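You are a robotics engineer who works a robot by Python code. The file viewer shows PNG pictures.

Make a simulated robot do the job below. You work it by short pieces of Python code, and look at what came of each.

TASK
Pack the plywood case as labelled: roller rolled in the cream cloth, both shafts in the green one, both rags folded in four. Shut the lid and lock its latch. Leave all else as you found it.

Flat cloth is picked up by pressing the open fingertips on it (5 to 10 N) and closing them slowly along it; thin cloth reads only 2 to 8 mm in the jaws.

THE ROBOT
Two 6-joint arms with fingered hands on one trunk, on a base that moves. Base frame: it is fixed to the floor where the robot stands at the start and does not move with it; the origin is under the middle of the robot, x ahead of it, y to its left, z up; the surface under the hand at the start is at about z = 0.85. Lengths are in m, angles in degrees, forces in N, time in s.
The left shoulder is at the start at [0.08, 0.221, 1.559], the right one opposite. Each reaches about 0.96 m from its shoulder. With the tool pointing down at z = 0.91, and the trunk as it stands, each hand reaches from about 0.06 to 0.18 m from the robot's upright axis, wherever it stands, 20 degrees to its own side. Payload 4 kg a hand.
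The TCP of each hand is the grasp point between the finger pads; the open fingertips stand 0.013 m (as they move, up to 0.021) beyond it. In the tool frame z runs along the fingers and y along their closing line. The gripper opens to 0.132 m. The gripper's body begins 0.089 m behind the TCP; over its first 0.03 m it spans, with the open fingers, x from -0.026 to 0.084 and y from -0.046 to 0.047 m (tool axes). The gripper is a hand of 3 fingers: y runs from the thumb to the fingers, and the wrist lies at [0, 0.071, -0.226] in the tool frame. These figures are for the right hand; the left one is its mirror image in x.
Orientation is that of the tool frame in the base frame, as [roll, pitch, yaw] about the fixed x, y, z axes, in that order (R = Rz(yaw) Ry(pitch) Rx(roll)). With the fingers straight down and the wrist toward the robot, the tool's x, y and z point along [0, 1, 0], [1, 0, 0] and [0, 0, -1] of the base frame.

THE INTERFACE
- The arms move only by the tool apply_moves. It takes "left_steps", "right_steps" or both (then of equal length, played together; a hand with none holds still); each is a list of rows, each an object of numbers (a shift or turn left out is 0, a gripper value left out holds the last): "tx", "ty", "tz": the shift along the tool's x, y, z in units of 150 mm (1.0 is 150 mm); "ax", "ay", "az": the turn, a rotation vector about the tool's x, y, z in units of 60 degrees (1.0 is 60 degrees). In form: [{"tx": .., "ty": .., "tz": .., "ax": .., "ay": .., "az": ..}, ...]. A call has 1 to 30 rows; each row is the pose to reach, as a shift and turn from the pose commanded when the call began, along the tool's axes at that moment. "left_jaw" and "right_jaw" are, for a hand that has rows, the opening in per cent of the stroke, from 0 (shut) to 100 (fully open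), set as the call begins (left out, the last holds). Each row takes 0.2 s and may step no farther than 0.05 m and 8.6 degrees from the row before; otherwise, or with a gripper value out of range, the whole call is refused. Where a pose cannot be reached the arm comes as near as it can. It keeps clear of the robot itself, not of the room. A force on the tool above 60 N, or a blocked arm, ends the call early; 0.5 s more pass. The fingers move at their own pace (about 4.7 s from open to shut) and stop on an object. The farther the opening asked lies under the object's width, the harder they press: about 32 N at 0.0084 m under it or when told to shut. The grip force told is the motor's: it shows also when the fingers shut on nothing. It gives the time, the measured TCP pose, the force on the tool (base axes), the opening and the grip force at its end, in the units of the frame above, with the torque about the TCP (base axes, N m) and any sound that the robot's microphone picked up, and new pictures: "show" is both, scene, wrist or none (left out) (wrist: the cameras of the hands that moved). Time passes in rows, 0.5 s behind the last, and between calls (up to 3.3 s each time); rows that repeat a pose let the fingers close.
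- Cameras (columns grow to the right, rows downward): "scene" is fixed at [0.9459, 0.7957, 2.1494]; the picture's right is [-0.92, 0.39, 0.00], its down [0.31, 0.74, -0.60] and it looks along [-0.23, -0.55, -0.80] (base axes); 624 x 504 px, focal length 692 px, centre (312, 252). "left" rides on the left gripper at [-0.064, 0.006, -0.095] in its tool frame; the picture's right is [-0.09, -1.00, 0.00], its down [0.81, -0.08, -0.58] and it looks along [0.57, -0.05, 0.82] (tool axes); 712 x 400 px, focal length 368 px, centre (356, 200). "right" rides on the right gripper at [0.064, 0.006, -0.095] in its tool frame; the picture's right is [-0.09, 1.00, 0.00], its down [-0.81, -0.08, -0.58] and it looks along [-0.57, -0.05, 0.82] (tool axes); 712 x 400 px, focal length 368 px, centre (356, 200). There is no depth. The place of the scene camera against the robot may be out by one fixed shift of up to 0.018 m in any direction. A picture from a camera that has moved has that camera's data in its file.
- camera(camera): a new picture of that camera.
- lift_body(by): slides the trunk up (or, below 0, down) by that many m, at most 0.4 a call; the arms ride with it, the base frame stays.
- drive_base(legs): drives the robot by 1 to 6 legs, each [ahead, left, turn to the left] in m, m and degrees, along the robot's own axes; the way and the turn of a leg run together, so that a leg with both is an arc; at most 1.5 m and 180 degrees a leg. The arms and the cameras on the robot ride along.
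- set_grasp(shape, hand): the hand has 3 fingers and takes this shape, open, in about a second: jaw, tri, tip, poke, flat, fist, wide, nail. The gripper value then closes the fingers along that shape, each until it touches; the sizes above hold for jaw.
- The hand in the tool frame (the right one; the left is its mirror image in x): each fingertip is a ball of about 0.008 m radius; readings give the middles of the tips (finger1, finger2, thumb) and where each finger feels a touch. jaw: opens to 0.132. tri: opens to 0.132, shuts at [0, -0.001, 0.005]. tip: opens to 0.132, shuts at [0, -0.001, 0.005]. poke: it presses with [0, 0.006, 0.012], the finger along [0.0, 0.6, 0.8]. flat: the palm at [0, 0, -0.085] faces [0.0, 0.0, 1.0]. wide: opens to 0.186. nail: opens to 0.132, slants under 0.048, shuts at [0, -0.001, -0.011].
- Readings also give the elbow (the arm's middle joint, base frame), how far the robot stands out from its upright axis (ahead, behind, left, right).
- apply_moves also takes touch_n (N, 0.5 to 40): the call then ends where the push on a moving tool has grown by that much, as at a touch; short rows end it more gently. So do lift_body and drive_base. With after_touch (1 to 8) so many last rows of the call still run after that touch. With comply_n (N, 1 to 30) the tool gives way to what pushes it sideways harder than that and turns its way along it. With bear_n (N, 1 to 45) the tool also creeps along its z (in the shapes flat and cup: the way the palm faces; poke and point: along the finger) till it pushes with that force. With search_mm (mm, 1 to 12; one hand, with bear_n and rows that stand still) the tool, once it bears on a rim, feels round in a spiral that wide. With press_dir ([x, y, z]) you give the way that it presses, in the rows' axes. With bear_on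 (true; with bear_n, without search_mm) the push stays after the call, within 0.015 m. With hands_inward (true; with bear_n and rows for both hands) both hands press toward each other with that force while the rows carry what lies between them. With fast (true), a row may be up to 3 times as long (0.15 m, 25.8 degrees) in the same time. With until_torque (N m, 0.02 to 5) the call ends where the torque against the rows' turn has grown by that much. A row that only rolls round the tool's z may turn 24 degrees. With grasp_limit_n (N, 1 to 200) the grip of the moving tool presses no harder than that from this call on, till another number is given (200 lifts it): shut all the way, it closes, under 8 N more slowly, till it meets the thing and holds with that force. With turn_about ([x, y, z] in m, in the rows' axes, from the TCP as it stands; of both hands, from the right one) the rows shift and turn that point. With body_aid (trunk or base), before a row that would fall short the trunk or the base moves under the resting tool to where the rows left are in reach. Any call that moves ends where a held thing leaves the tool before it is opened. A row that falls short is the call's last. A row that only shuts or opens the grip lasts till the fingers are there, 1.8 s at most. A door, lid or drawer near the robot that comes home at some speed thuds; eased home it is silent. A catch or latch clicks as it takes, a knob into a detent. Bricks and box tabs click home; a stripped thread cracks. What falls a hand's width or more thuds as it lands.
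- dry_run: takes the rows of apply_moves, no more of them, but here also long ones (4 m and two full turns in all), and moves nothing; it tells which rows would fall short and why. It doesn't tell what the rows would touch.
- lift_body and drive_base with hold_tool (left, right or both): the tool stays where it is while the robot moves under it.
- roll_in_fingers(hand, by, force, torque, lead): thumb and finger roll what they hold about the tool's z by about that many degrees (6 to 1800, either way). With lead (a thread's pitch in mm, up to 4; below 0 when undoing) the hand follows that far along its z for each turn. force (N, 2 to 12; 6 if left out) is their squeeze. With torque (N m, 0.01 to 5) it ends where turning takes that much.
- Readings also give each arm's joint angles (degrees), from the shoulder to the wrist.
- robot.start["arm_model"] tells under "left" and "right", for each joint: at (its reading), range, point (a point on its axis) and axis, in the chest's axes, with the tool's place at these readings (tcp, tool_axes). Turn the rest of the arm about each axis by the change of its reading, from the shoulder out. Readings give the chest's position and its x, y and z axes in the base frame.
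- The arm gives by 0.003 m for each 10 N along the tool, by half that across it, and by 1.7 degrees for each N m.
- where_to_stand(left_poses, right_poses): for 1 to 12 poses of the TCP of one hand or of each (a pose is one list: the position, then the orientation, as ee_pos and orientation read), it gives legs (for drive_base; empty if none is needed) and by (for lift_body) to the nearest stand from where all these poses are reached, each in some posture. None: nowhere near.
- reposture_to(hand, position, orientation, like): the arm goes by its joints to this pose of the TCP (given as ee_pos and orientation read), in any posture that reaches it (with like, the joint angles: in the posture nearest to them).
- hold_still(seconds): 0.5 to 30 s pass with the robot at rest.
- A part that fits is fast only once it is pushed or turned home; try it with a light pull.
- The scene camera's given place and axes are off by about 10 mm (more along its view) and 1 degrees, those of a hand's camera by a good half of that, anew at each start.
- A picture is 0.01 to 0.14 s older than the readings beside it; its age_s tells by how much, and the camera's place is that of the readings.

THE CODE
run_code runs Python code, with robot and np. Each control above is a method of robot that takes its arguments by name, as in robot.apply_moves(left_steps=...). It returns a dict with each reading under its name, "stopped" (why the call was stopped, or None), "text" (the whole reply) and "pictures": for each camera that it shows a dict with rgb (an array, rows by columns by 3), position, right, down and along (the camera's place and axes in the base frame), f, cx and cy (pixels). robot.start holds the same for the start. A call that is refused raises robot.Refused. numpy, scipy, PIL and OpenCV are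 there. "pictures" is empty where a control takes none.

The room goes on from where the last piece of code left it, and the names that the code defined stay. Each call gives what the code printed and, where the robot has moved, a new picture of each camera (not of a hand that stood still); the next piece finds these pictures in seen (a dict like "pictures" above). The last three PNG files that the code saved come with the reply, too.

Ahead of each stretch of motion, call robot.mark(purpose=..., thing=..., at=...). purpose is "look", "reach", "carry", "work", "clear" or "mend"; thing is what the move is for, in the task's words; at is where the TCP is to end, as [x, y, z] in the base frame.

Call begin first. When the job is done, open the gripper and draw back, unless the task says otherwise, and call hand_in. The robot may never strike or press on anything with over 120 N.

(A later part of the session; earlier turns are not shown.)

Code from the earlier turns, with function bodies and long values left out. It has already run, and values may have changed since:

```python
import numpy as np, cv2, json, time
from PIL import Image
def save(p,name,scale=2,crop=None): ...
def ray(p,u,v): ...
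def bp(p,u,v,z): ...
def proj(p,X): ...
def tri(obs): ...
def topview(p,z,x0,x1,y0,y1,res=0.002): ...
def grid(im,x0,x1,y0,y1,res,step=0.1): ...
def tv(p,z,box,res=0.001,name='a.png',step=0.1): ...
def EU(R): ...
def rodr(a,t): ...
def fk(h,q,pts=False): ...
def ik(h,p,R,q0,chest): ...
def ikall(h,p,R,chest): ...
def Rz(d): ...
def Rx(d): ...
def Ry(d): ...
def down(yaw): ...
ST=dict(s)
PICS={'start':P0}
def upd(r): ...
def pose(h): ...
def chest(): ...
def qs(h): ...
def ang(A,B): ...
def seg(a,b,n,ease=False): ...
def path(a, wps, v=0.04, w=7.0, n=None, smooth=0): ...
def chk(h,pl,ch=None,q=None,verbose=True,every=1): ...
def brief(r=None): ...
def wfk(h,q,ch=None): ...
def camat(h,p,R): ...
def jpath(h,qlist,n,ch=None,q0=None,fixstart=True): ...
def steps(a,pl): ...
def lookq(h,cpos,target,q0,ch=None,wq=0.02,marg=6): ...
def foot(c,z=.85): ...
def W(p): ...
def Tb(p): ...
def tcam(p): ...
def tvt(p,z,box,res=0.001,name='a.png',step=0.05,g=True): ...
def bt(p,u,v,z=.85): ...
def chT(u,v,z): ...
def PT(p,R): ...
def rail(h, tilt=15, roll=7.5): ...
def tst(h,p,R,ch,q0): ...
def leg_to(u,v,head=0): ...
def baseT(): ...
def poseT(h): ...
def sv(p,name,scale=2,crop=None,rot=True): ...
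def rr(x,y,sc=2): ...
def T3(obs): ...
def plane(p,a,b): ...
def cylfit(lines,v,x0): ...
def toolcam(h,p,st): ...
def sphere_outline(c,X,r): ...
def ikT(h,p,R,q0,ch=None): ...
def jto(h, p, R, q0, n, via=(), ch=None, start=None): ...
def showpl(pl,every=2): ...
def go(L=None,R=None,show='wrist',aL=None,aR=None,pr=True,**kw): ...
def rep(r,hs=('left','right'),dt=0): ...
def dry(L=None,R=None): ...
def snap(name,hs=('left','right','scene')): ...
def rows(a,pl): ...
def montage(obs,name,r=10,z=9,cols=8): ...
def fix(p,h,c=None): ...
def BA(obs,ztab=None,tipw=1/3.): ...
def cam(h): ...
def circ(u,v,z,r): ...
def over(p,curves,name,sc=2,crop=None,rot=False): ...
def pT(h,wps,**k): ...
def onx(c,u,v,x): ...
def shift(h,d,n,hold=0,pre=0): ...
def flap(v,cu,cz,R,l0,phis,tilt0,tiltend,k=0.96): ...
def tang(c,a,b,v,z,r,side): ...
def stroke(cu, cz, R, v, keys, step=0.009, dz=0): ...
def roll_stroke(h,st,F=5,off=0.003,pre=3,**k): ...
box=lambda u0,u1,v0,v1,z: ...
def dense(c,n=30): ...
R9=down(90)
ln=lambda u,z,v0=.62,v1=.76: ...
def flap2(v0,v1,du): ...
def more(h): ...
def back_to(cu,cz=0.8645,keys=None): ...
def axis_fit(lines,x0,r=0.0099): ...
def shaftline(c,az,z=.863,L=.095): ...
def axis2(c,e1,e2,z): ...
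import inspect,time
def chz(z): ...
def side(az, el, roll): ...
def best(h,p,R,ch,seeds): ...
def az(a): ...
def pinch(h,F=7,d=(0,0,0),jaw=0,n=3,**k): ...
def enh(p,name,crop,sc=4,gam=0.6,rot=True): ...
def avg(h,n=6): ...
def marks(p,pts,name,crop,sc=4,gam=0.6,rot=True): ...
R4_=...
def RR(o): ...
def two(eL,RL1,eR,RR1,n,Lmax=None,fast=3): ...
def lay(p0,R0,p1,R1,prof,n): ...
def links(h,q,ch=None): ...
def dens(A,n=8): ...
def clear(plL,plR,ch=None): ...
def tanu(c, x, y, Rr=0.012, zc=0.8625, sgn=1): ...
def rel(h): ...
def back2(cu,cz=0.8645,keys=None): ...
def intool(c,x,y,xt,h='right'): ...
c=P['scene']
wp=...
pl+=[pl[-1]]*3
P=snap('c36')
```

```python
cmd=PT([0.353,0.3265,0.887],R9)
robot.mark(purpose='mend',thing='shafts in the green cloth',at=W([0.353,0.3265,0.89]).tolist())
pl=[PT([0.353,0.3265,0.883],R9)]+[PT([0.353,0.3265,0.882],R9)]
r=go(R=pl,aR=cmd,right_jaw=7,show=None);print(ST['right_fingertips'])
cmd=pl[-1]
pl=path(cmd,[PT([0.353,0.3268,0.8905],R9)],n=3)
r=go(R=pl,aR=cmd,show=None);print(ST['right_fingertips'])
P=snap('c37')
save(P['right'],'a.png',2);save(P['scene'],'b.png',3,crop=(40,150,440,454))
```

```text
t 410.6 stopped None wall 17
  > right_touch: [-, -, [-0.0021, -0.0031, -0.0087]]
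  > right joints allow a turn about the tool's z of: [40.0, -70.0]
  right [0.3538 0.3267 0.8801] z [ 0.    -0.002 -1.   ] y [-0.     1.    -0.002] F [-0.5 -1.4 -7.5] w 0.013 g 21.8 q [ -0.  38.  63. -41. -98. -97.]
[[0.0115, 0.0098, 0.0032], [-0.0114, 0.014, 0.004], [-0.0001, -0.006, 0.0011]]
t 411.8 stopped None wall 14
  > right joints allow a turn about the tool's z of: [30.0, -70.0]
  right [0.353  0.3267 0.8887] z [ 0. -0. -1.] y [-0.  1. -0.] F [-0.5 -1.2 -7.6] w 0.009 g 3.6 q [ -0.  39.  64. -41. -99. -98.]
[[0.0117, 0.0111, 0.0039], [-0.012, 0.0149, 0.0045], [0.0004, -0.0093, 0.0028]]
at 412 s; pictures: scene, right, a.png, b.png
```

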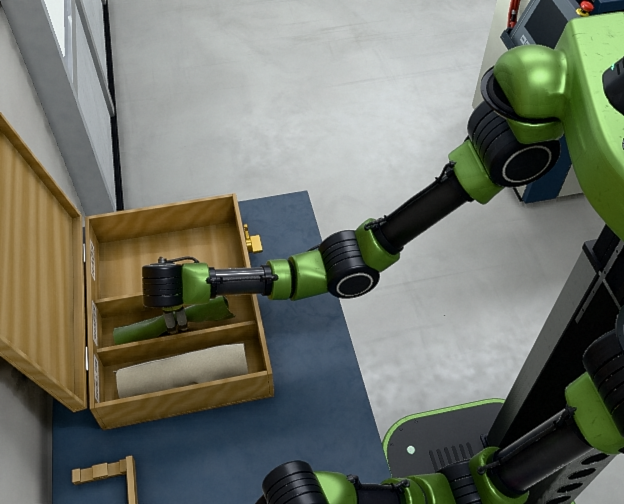

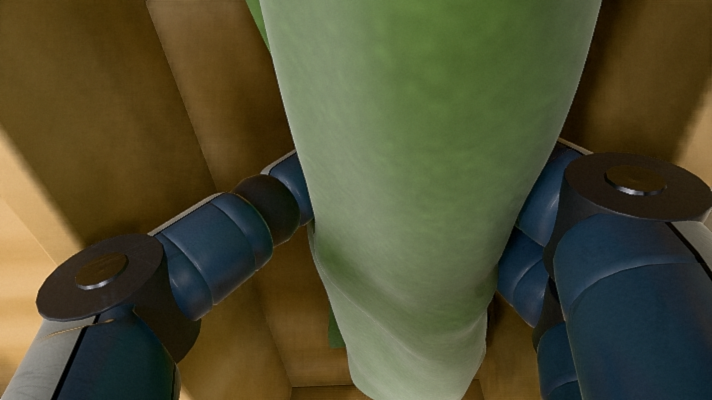

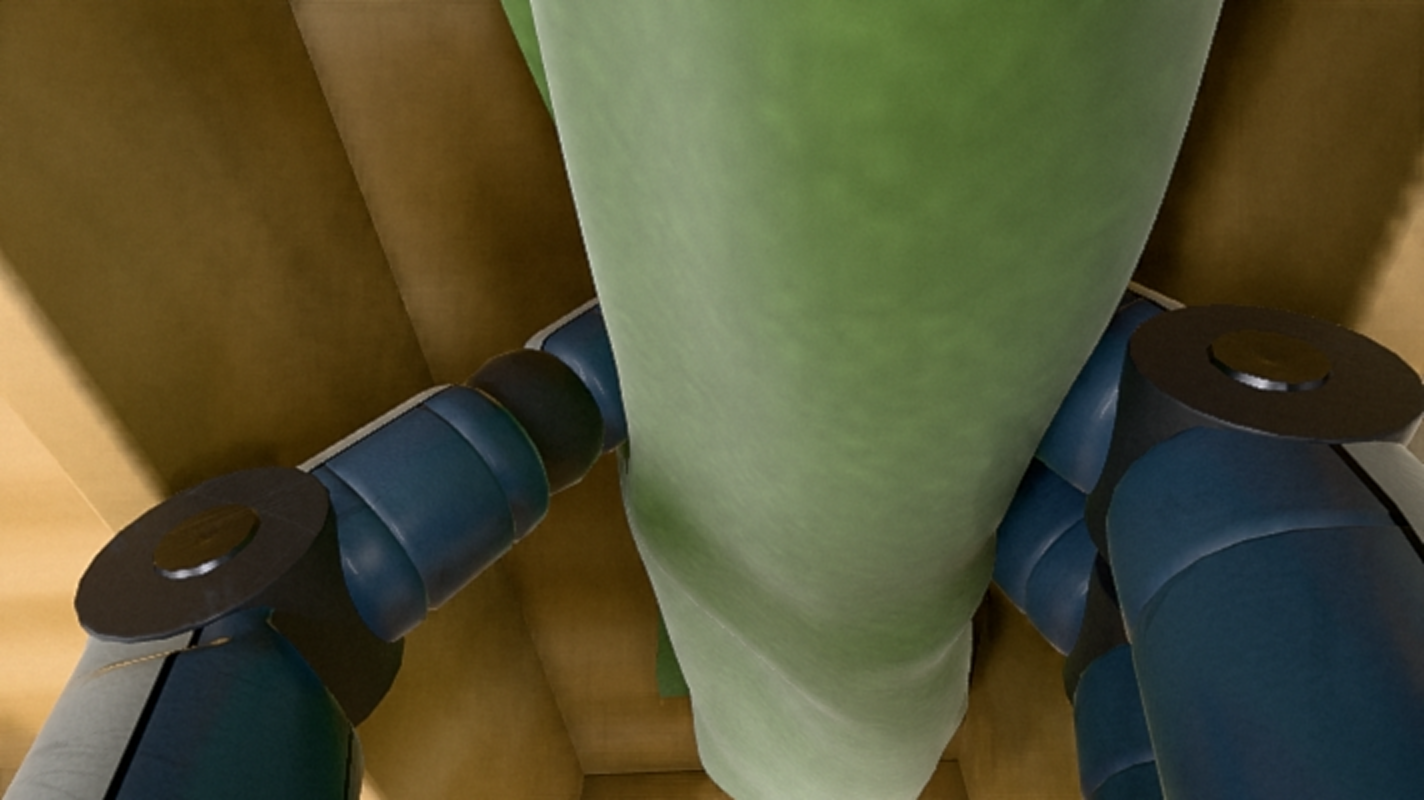

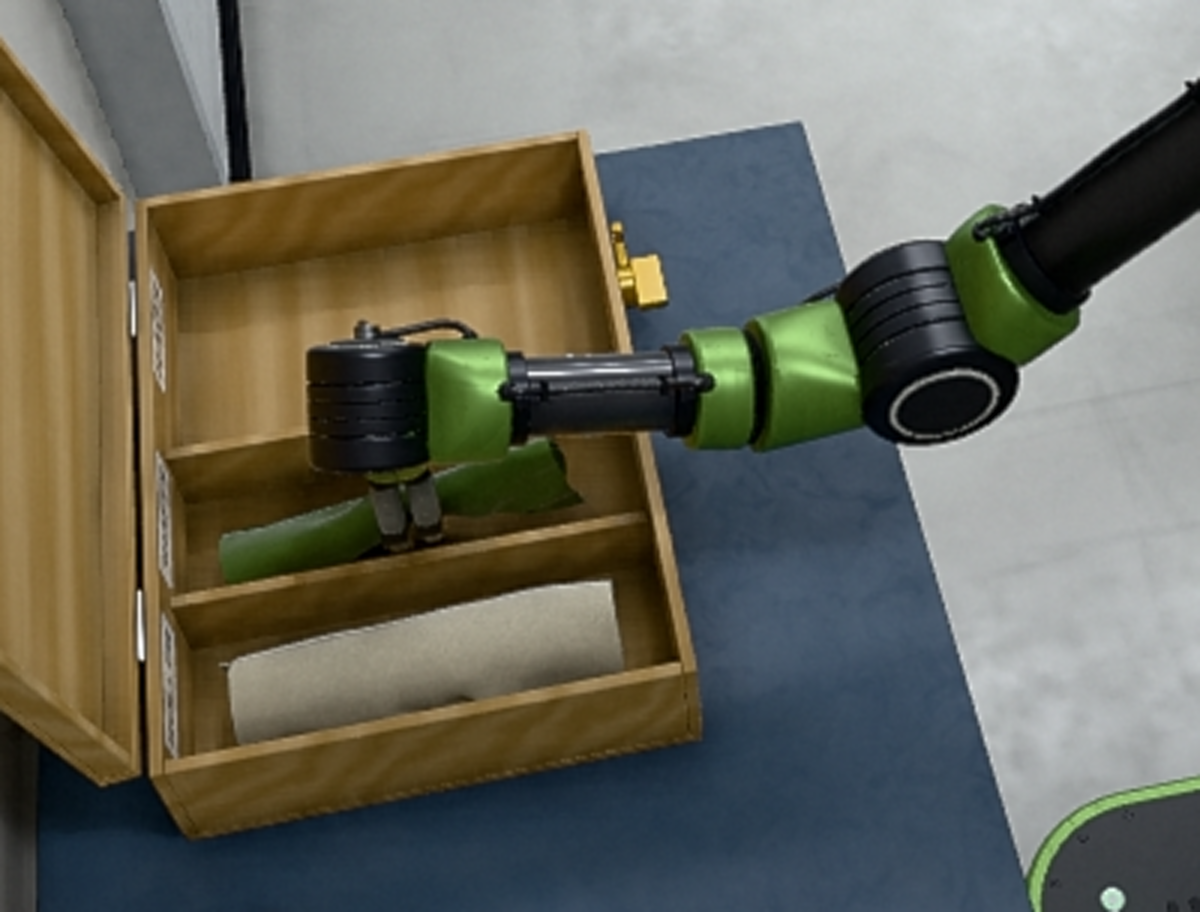

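```python
cmd=pl[-1]
robot.mark(purpose='clear',thing='shafts in the green cloth',at=W([0.353,0.327,0.99]).tolist())
pl=[PT([0.353,0.3268,0.891],R9)]*3
r=go(R=pl,aR=cmd,right_jaw=24,show=None);print(ST['right_fingertips'])
P=snap('c38')
save(P['right'],'a.png',2);save(P['scene'],'b.png',3,crop=(40,150,440,454))
```

```text
t 414.6 stopped None wall 35
  > left_mean force: [-0.5, -0.23, 0.07]
  > right_mean force: [-0.49, -0.36, 0.88]
  > right joints allow a turn about the tool's z of: [30.0, -70.0]
  right [0.3529 0.3273 0.8913] z [ 0.002  0.002 -1.   ] y [-0.002  1.     0.002] F [-0.4 -0.1  1. ] w 0.0322 g 0.1 q [  -0.   39.   64.  -41. -100.  -98.]
[[0.0118, 0.0236, 0.0045], [-0.0115, 0.0241, 0.0048], [0.0005, -0.0249, 0.0041]]
at 415 s; pictures: scene, right, a.png, b.png
```

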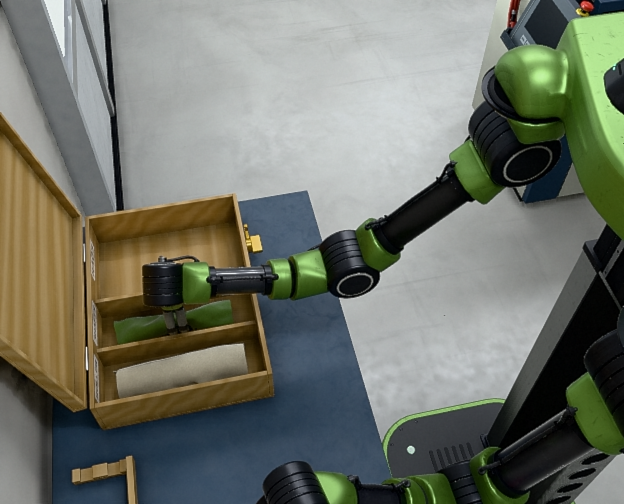

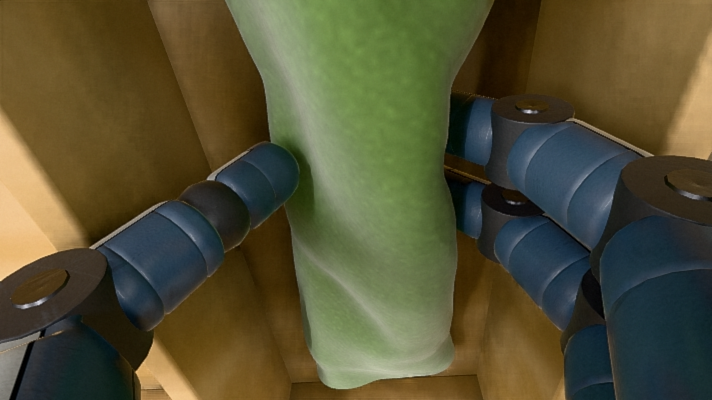

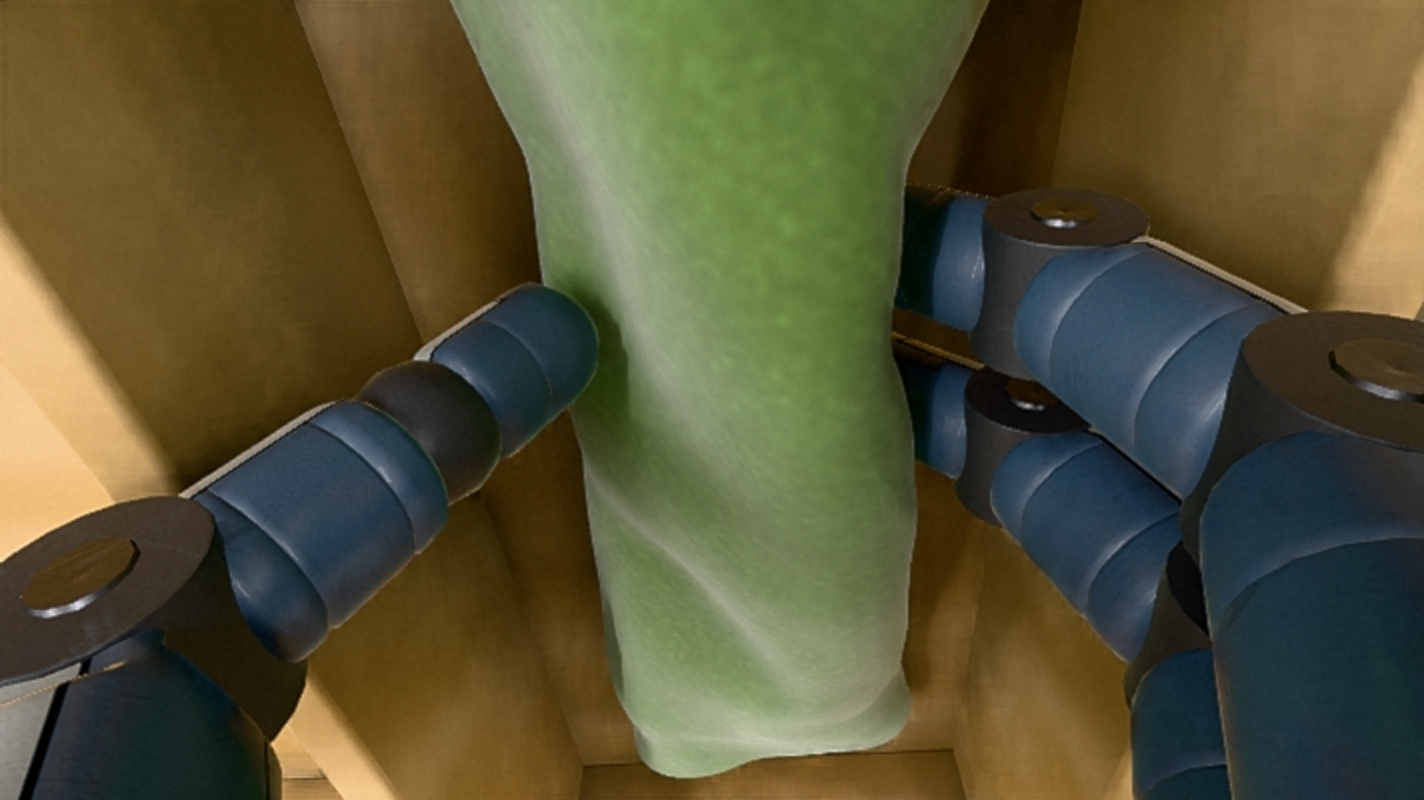

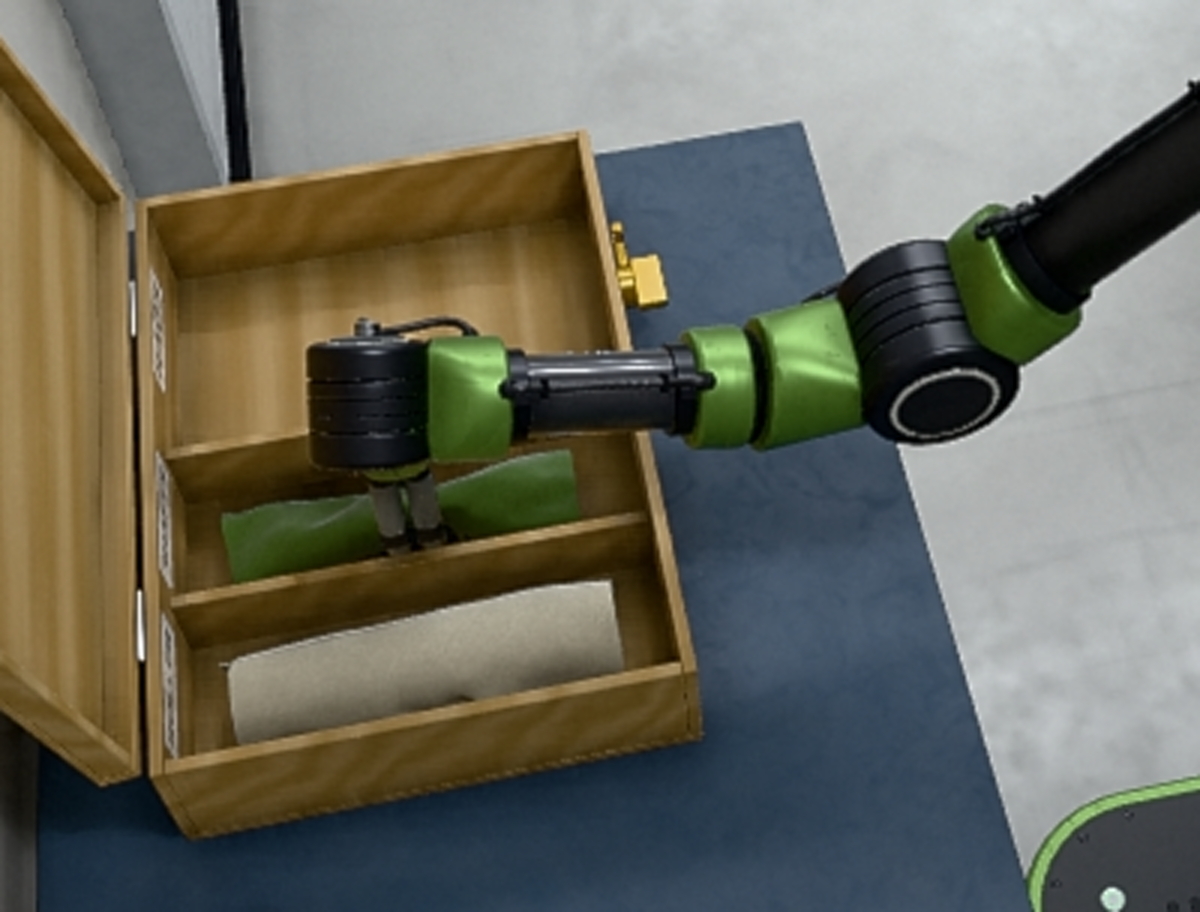

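```python
p,R=poseT('right')
r=go(R=pT('right',[(p+[0,0,0.011],R9)],n=2),show=None,pr=False)
p,R=poseT('right')
r=go(R=pT('right',[(p+[0,0,0.012],R9)],n=3),right_jaw=37,show=None)
p,R=poseT('right')
pl=pT('right',[(p+[0,0,0.02],R9)],n=3);pl+=path(pl[-1],[PT([0.33,0.335,0.97],R9),PT([0.27,0.345,1.03],Ry(-12)@down(92))],n=7,smooth=1)
chk('right',pl)
if dry(R=pl):
    r=go(R=pl,right_jaw=55,show=None)
    P=snap('c39')
    sv(P['right'],'a.png',2);save(P['scene'],'b.png',3,crop=(40,150,440,454))
```

```text
t 418.5 stopped None wall 9
  > right joints allow a turn about the tool's z of: [20.0, -70.0]
  right [0.3533 0.327  0.9146] z [ 0.002  0.002 -1.   ] y [-0.     1.     0.002] F [-0.4 -1.6  0.7] w 0.048 g 0.2 q [  -0.   40.   67.  -41. -102. -101.]
right n 10 bad [] qend [  -2.   28.  107.  -45. -114. -113.] min [  -2.   28.   66.  -45. -114. -113.] max [  -0.   41.  107.  -41. -102. -101.]
t 421.0 stopped None wall 6
  > right joints allow a turn about the tool's z of: [0.0, -70.0]
  right [0.2699 0.3461 1.0296] z [ 0.203 -0.002 -0.979] y [-0.033  0.999 -0.009] F [-0.4 -1.8  0.3] w 0.0716 g 0.0 q [  -3.   28.  108.  -46. -115. -113.]
at 421 s; pictures: scene, right, a.png, b.png
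```

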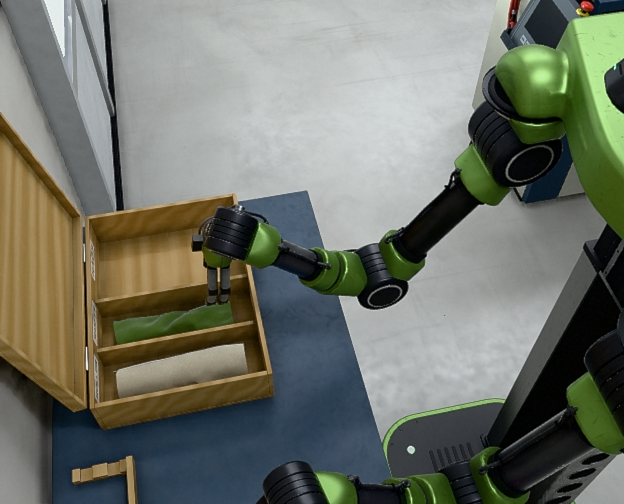

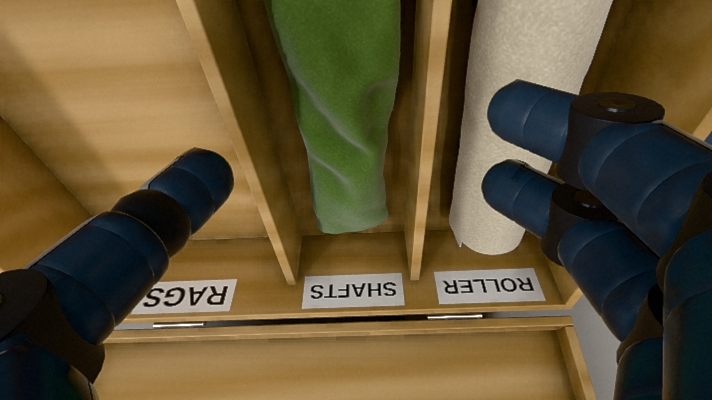

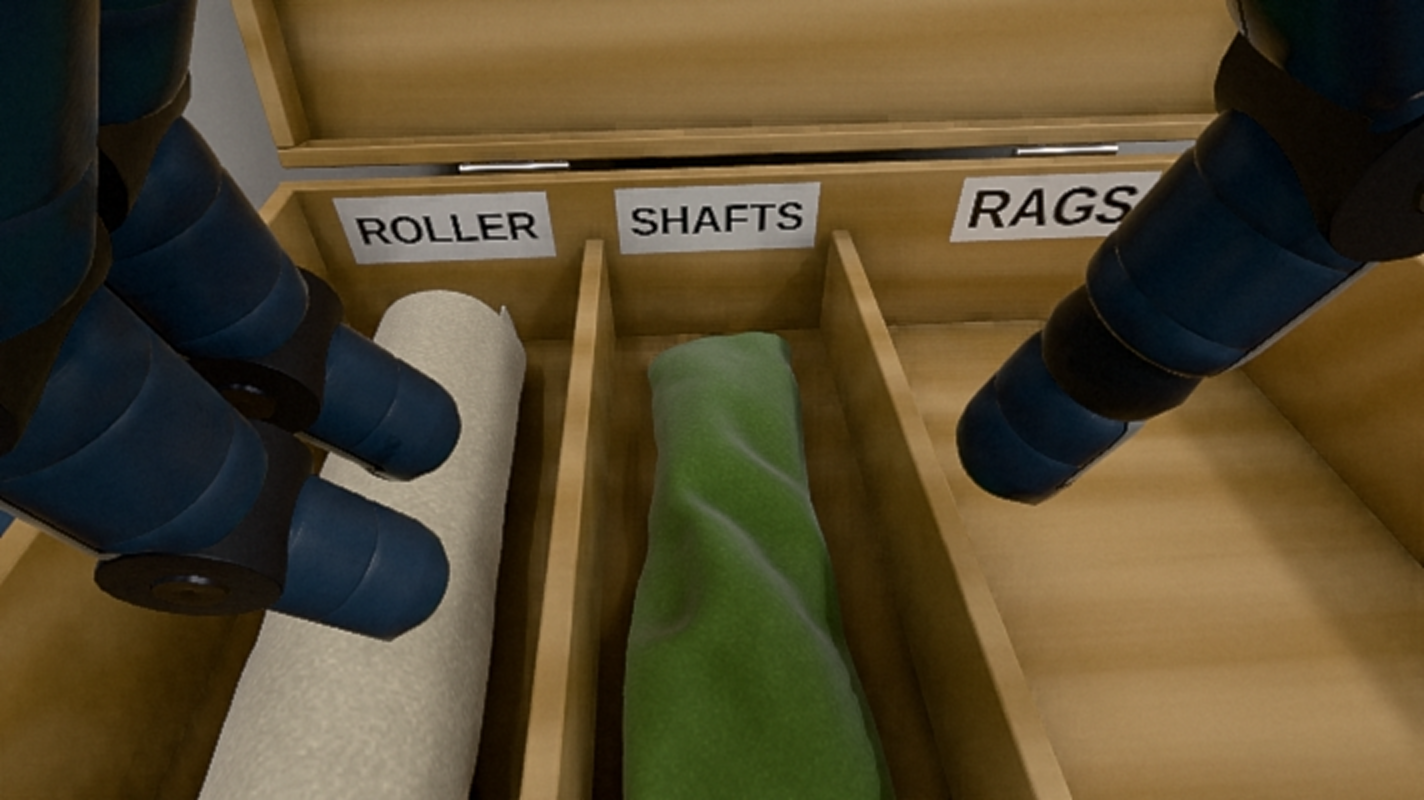

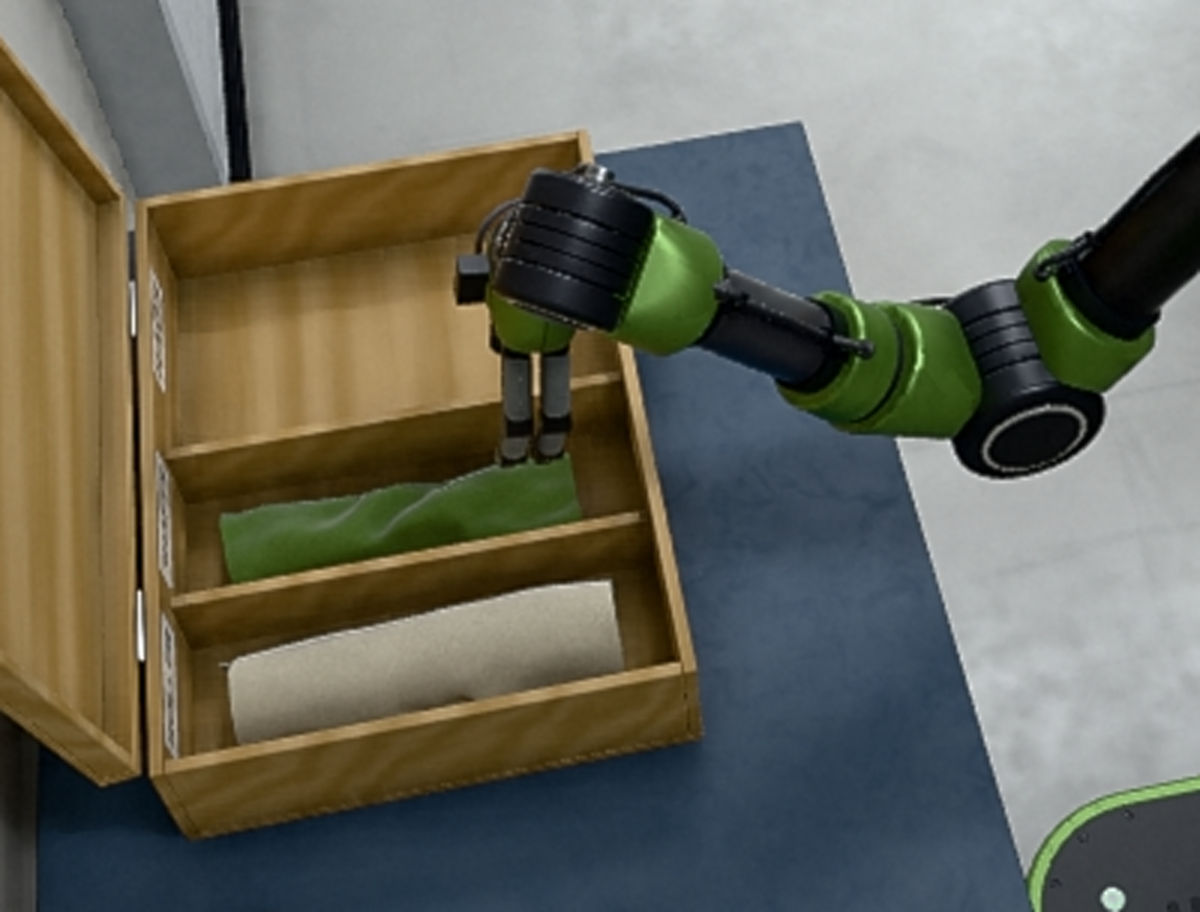

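```python
c=dict(PICS['c15']['left']);c['rgb']=((PICS['c15']['left']['rgb'].astype(float)+PICS['c16']['left']['rgb'])/2).astype(np.uint8)
tvt(c,0.865,(0.05,0.62,1.15,1.48),0.0005,'a.png')
def mosaic(items,name,W_=1500):
    ims=[]
    for p,crop,sc in items:
        im=p['rgb'][::-1,::-1][crop[1]:crop[3],crop[0]:crop[2]].astype(float)/255
        im=(np.clip(im/np.percentile(im,99.7),0,1)**0.8*255).astype(np.uint8);ims.append(cv2.resize(np.ascontiguousarray(im),None,fx=sc,fy=sc,interpolation=cv2.INTER_CUBIC))
    out=np.zeros((2000,W_,3),np.uint8);x=y=hh=0
    for im in ims:
        if x+im.shape[1]>W_: x=0;y+=hh;hh=0
        out[y:y+im.shape[0],x:x+im.shape[1]]=im;x+=im.shape[1];hh=max(hh,im.shape[0])
    Image.fromarray(out[:y+hh]).save(name)
mosaic([(R4_,(60,290,300,400),4),(R4_,(330,240,480,330),3),(PICS['c8']['right'],(40,260,310,400),4),(PICS['c29']['left'],(0,160,210,400),3),(PICS['c29']['left'],(250,260,550,400),2.5)],'b.png')
for k in PICS:
    for h in('left','right'):
        if h in PICS[k] and isinstance(PICS[k][h],dict) and 'position' in PICS[k][h]:
            c=PICS[k][h];o=[]
            for X in([0.19,1.29,0.87],[0.46,1.33,0.87]):
                d=W(X)-np.array(c['position']);px=proj(c,W(X));o.append(bool(d@np.array(c['along'])>0 and 30<px[0]<680 and 30<px[1]<370))
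            if any(o): print(k,h,Tb(c['position']),o)
```

```text
s1 left [0.0545 0.648  1.3609] [True, True]
s2 left [0.3339 1.2641 1.3623] [False, True]
s2b left [0.334  1.2659 1.1519] [False, True]
c7 right [0.1817 0.632  1.2094] [True, True]
c8 right [0.108  0.7016 1.3581] [False, True]
c9 right [0.1076 0.7017 1.1283] [True, True]
c15 left [0.1545 1.4083 1.1636] [True, True]
c16 left [0.1542 1.4072 1.164 ] [True, True]
c17 left [0.1544 1.4084 1.1636] [True, True]
at 421 s; pictures: a.png, b.png
```

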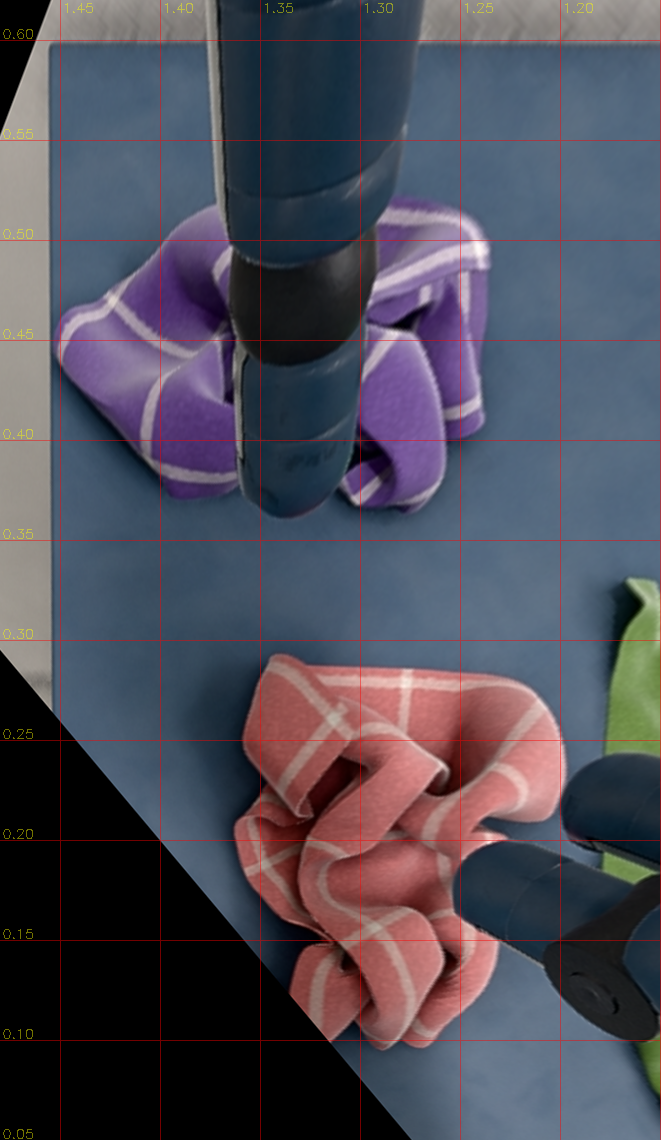

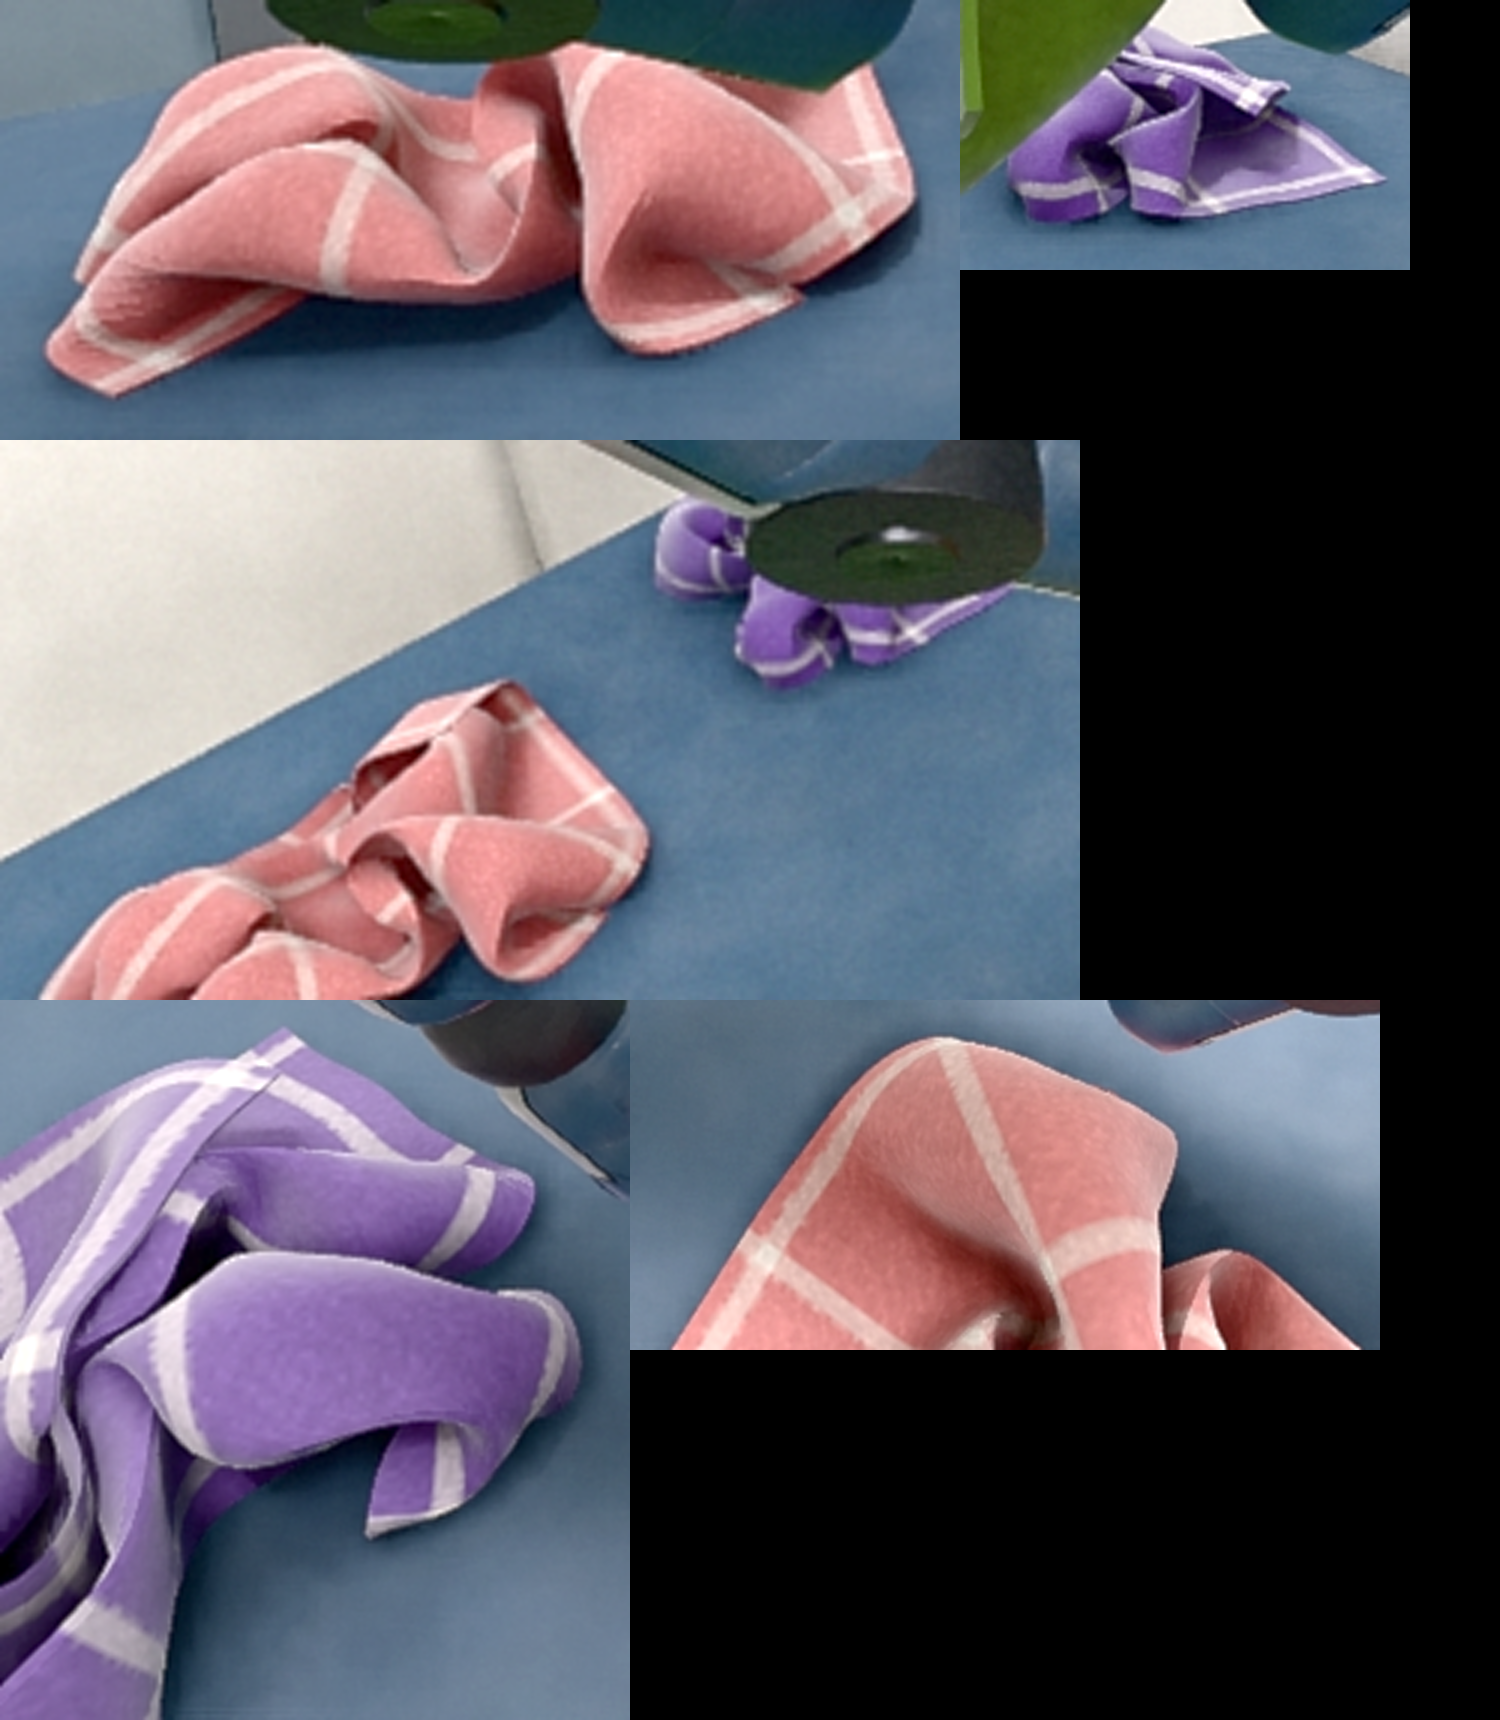

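```python
robot.mark(purpose='reach',thing='pink rag',at=W([0.10,1.33,0.90]).tolist())
t0=time.time();r=upd(robot.drive_base(legs=[leg_to(-0.345,1.06)]));rep(r,dt=time.time()-t0);print(baseT())
plL=pT('left',[(np.array([0.13,1.40,1.01]),down(222))],n=12)
plR=pT('right',[(np.array([0.15,1.10,1.0]),down(175))],n=12)
chk('left',plL);chk('right',plR);print(clear(plL,plR),steps(pose('right'),plR))
if dry(L=plL,R=plR):
    r=go(L=plL,R=plR,left_jaw=55,right_jaw=55,show=None)
    P=snap('d0',('left','right'))
    sv(P['left'],'a.png',2);sv(P['right'],'b.png',2)
```

```text
t 423.6 stopped None wall 5
  left [0.2631 1.3282 0.987 ] z [ 0.006  0.003 -1.   ] y [-0.917 -0.399 -0.007] F [ 0.1 -0.6 -0.1] w 0.0595 g 0.1 q [   1.   22.  110.  -14.  -93. -164.]
  right [0.2667 0.797  1.0304] z [ 0.201 -0.004 -0.98 ] y [-0.036  0.999 -0.012] F [-0.5 -1.3  0.5] w 0.0716 g 0.1 q [  -2.   28.  107.  -46. -115. -113.]
[-0.3413  1.0685  0.1   ]
left n 12 bad [] qend [  10.   11.  132.  -21. -106. -161.] min [   2.   11.  111.  -21. -106. -163.] max [  10.   21.  132.  -15.  -94. -161.]
right n 12 bad [] qend [ -37.   20.  116.  -26. -102. -151.] min [ -37.   19.  109.  -45. -113. -151.] max [  -5.   26.  118.  -26. -102. -117.]
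[0.41 0.4  0.38 0.36 0.35 0.33 0.32 0.3  0.29 0.27 0.26 0.24] (np.float64(0.0272), np.float64(6.96))
t 426.6 stopped None wall 4
  > left joints allow a turn about the tool's z of: [10.0, -30.0]
  > right joints allow a turn about the tool's z of: [30.0, -20.0]
  left [0.1302 1.3983 1.0103] z [ 0.002 -0.    -1.   ] y [-0.743 -0.669 -0.002] F [-0.6  0.1  0.4] w 0.0722 g 0.1 q [  11.   10.  133.  -20. -106. -161.]
  right [0.1491 1.0983 0.9999] z [ 0.004  0.001 -1.   ] y [-0.996  0.085 -0.003] F [ 0.2 -0.4  0.5] w 0.0716 g 0.0 q [ -38.   19.  117.  -26. -102. -151.]
at 427 s; pictures: scene, right, left, a.png, b.png
```

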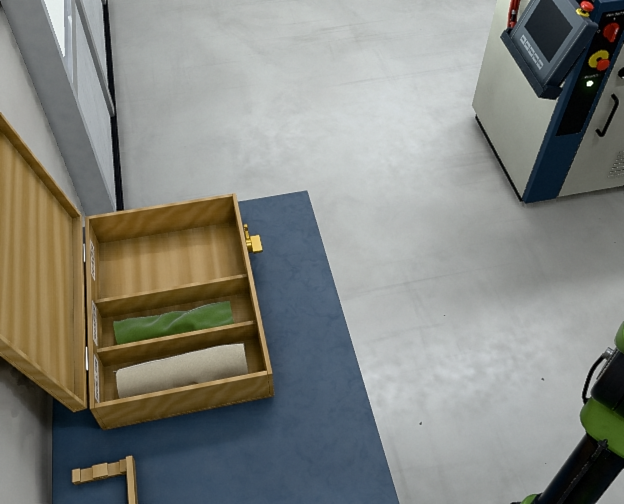

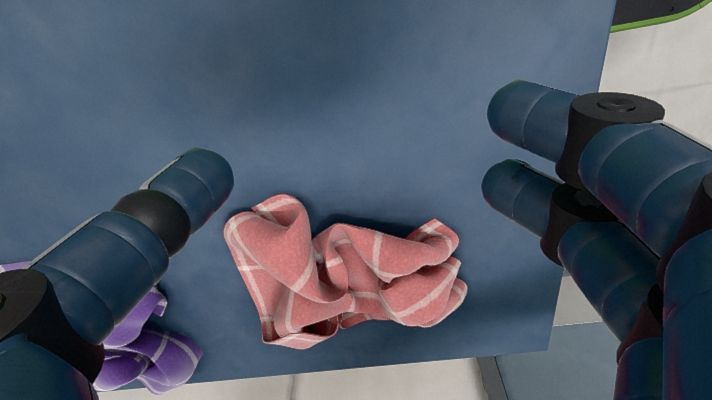

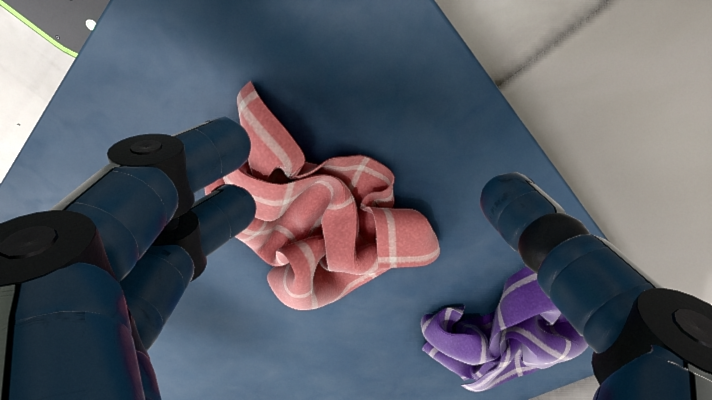

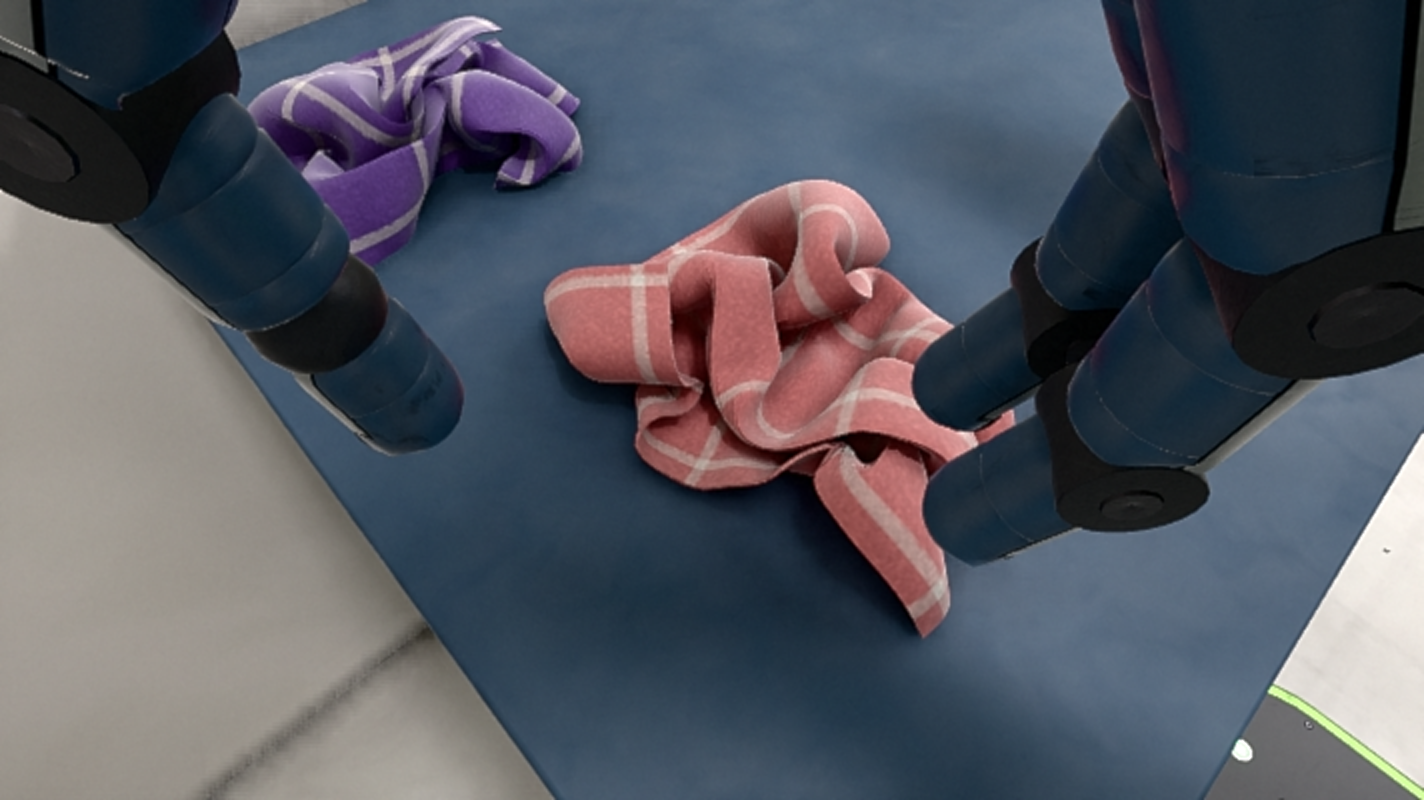

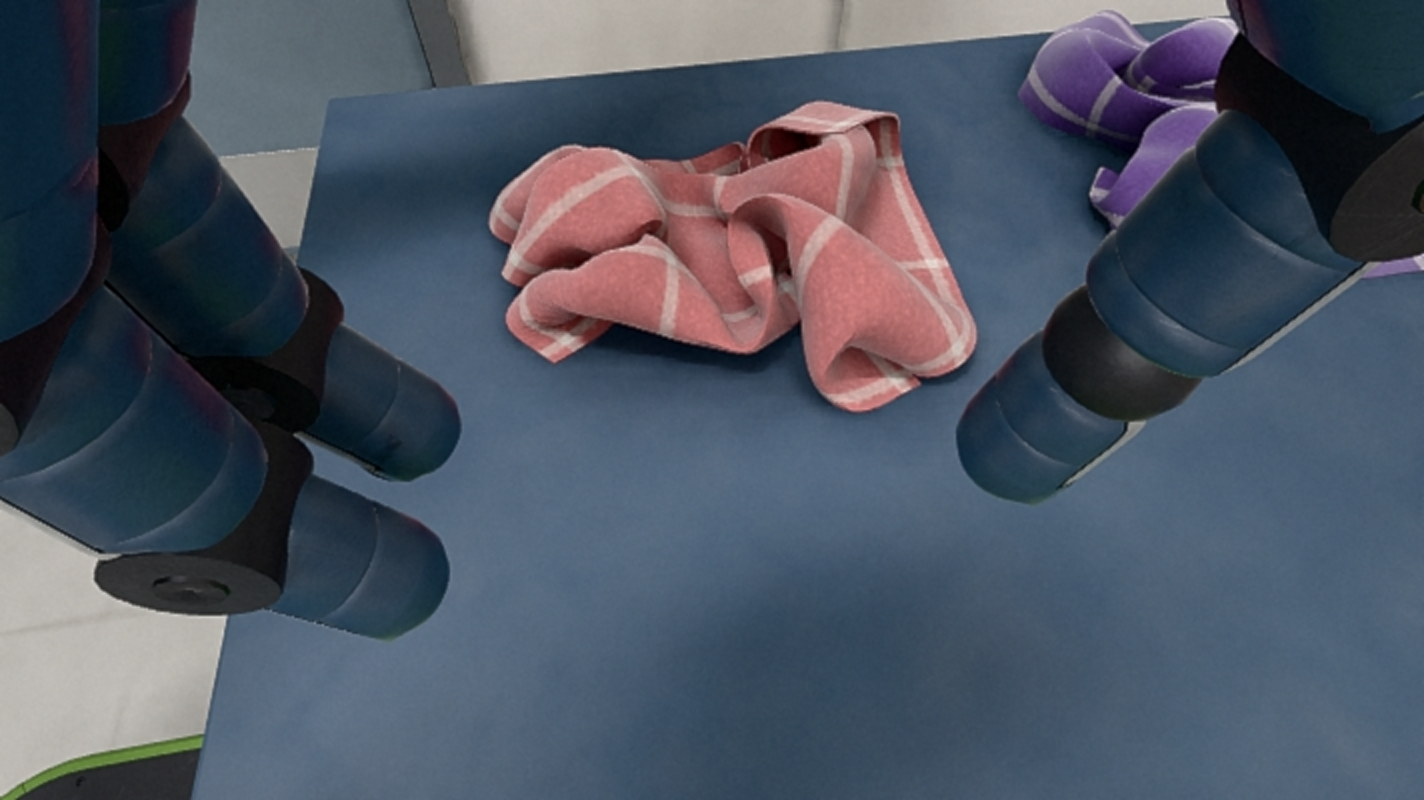

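```python
La=avg('left',6);Ra=avg('right',6)
enh(La,'a.png',(260,80,520,330),5,0.9);enh(Ra,'b.png',(230,40,500,215),5,0.9)
L15=PICS['c15']['left']
print('P4',T3([(La,*rr(668,259)),(L15,*rr(697,516))]))
print('P2',bt(Ra,*rr(555,362),0.851),T3([(Ra,*rr(555,362)),(R4_,712-(60+115/4),400-(290+398/4))]))
print('P3',bt(Ra,*rr(920,383),0.851),T3([(Ra,*rr(920,383)),(R4_,712-(60+803/4),400-(290+300/4))]))
print('P1',bt(La,*rr(923,637),0.851))
```

```text
P4 (array([0.2412, 1.3149, 0.9081]), [array([ 1.1, -0.3]), array([-1. ,  0.4])])
P2 [0.1125 1.2409 0.851 ] (array([0.1116, 1.2406, 0.8507]), [array([ 1. , -0.7]), array([-1.2,  0.7])])
P3 [0.2554 1.2042 0.851 ] (array([0.2541, 1.2031, 0.8521]), [array([ 0.6, -0.6]), array([-0.5,  0.6])])
P1 [0.0898 1.3343 0.851 ]
at 427 s; pictures: a.png, b.png
```

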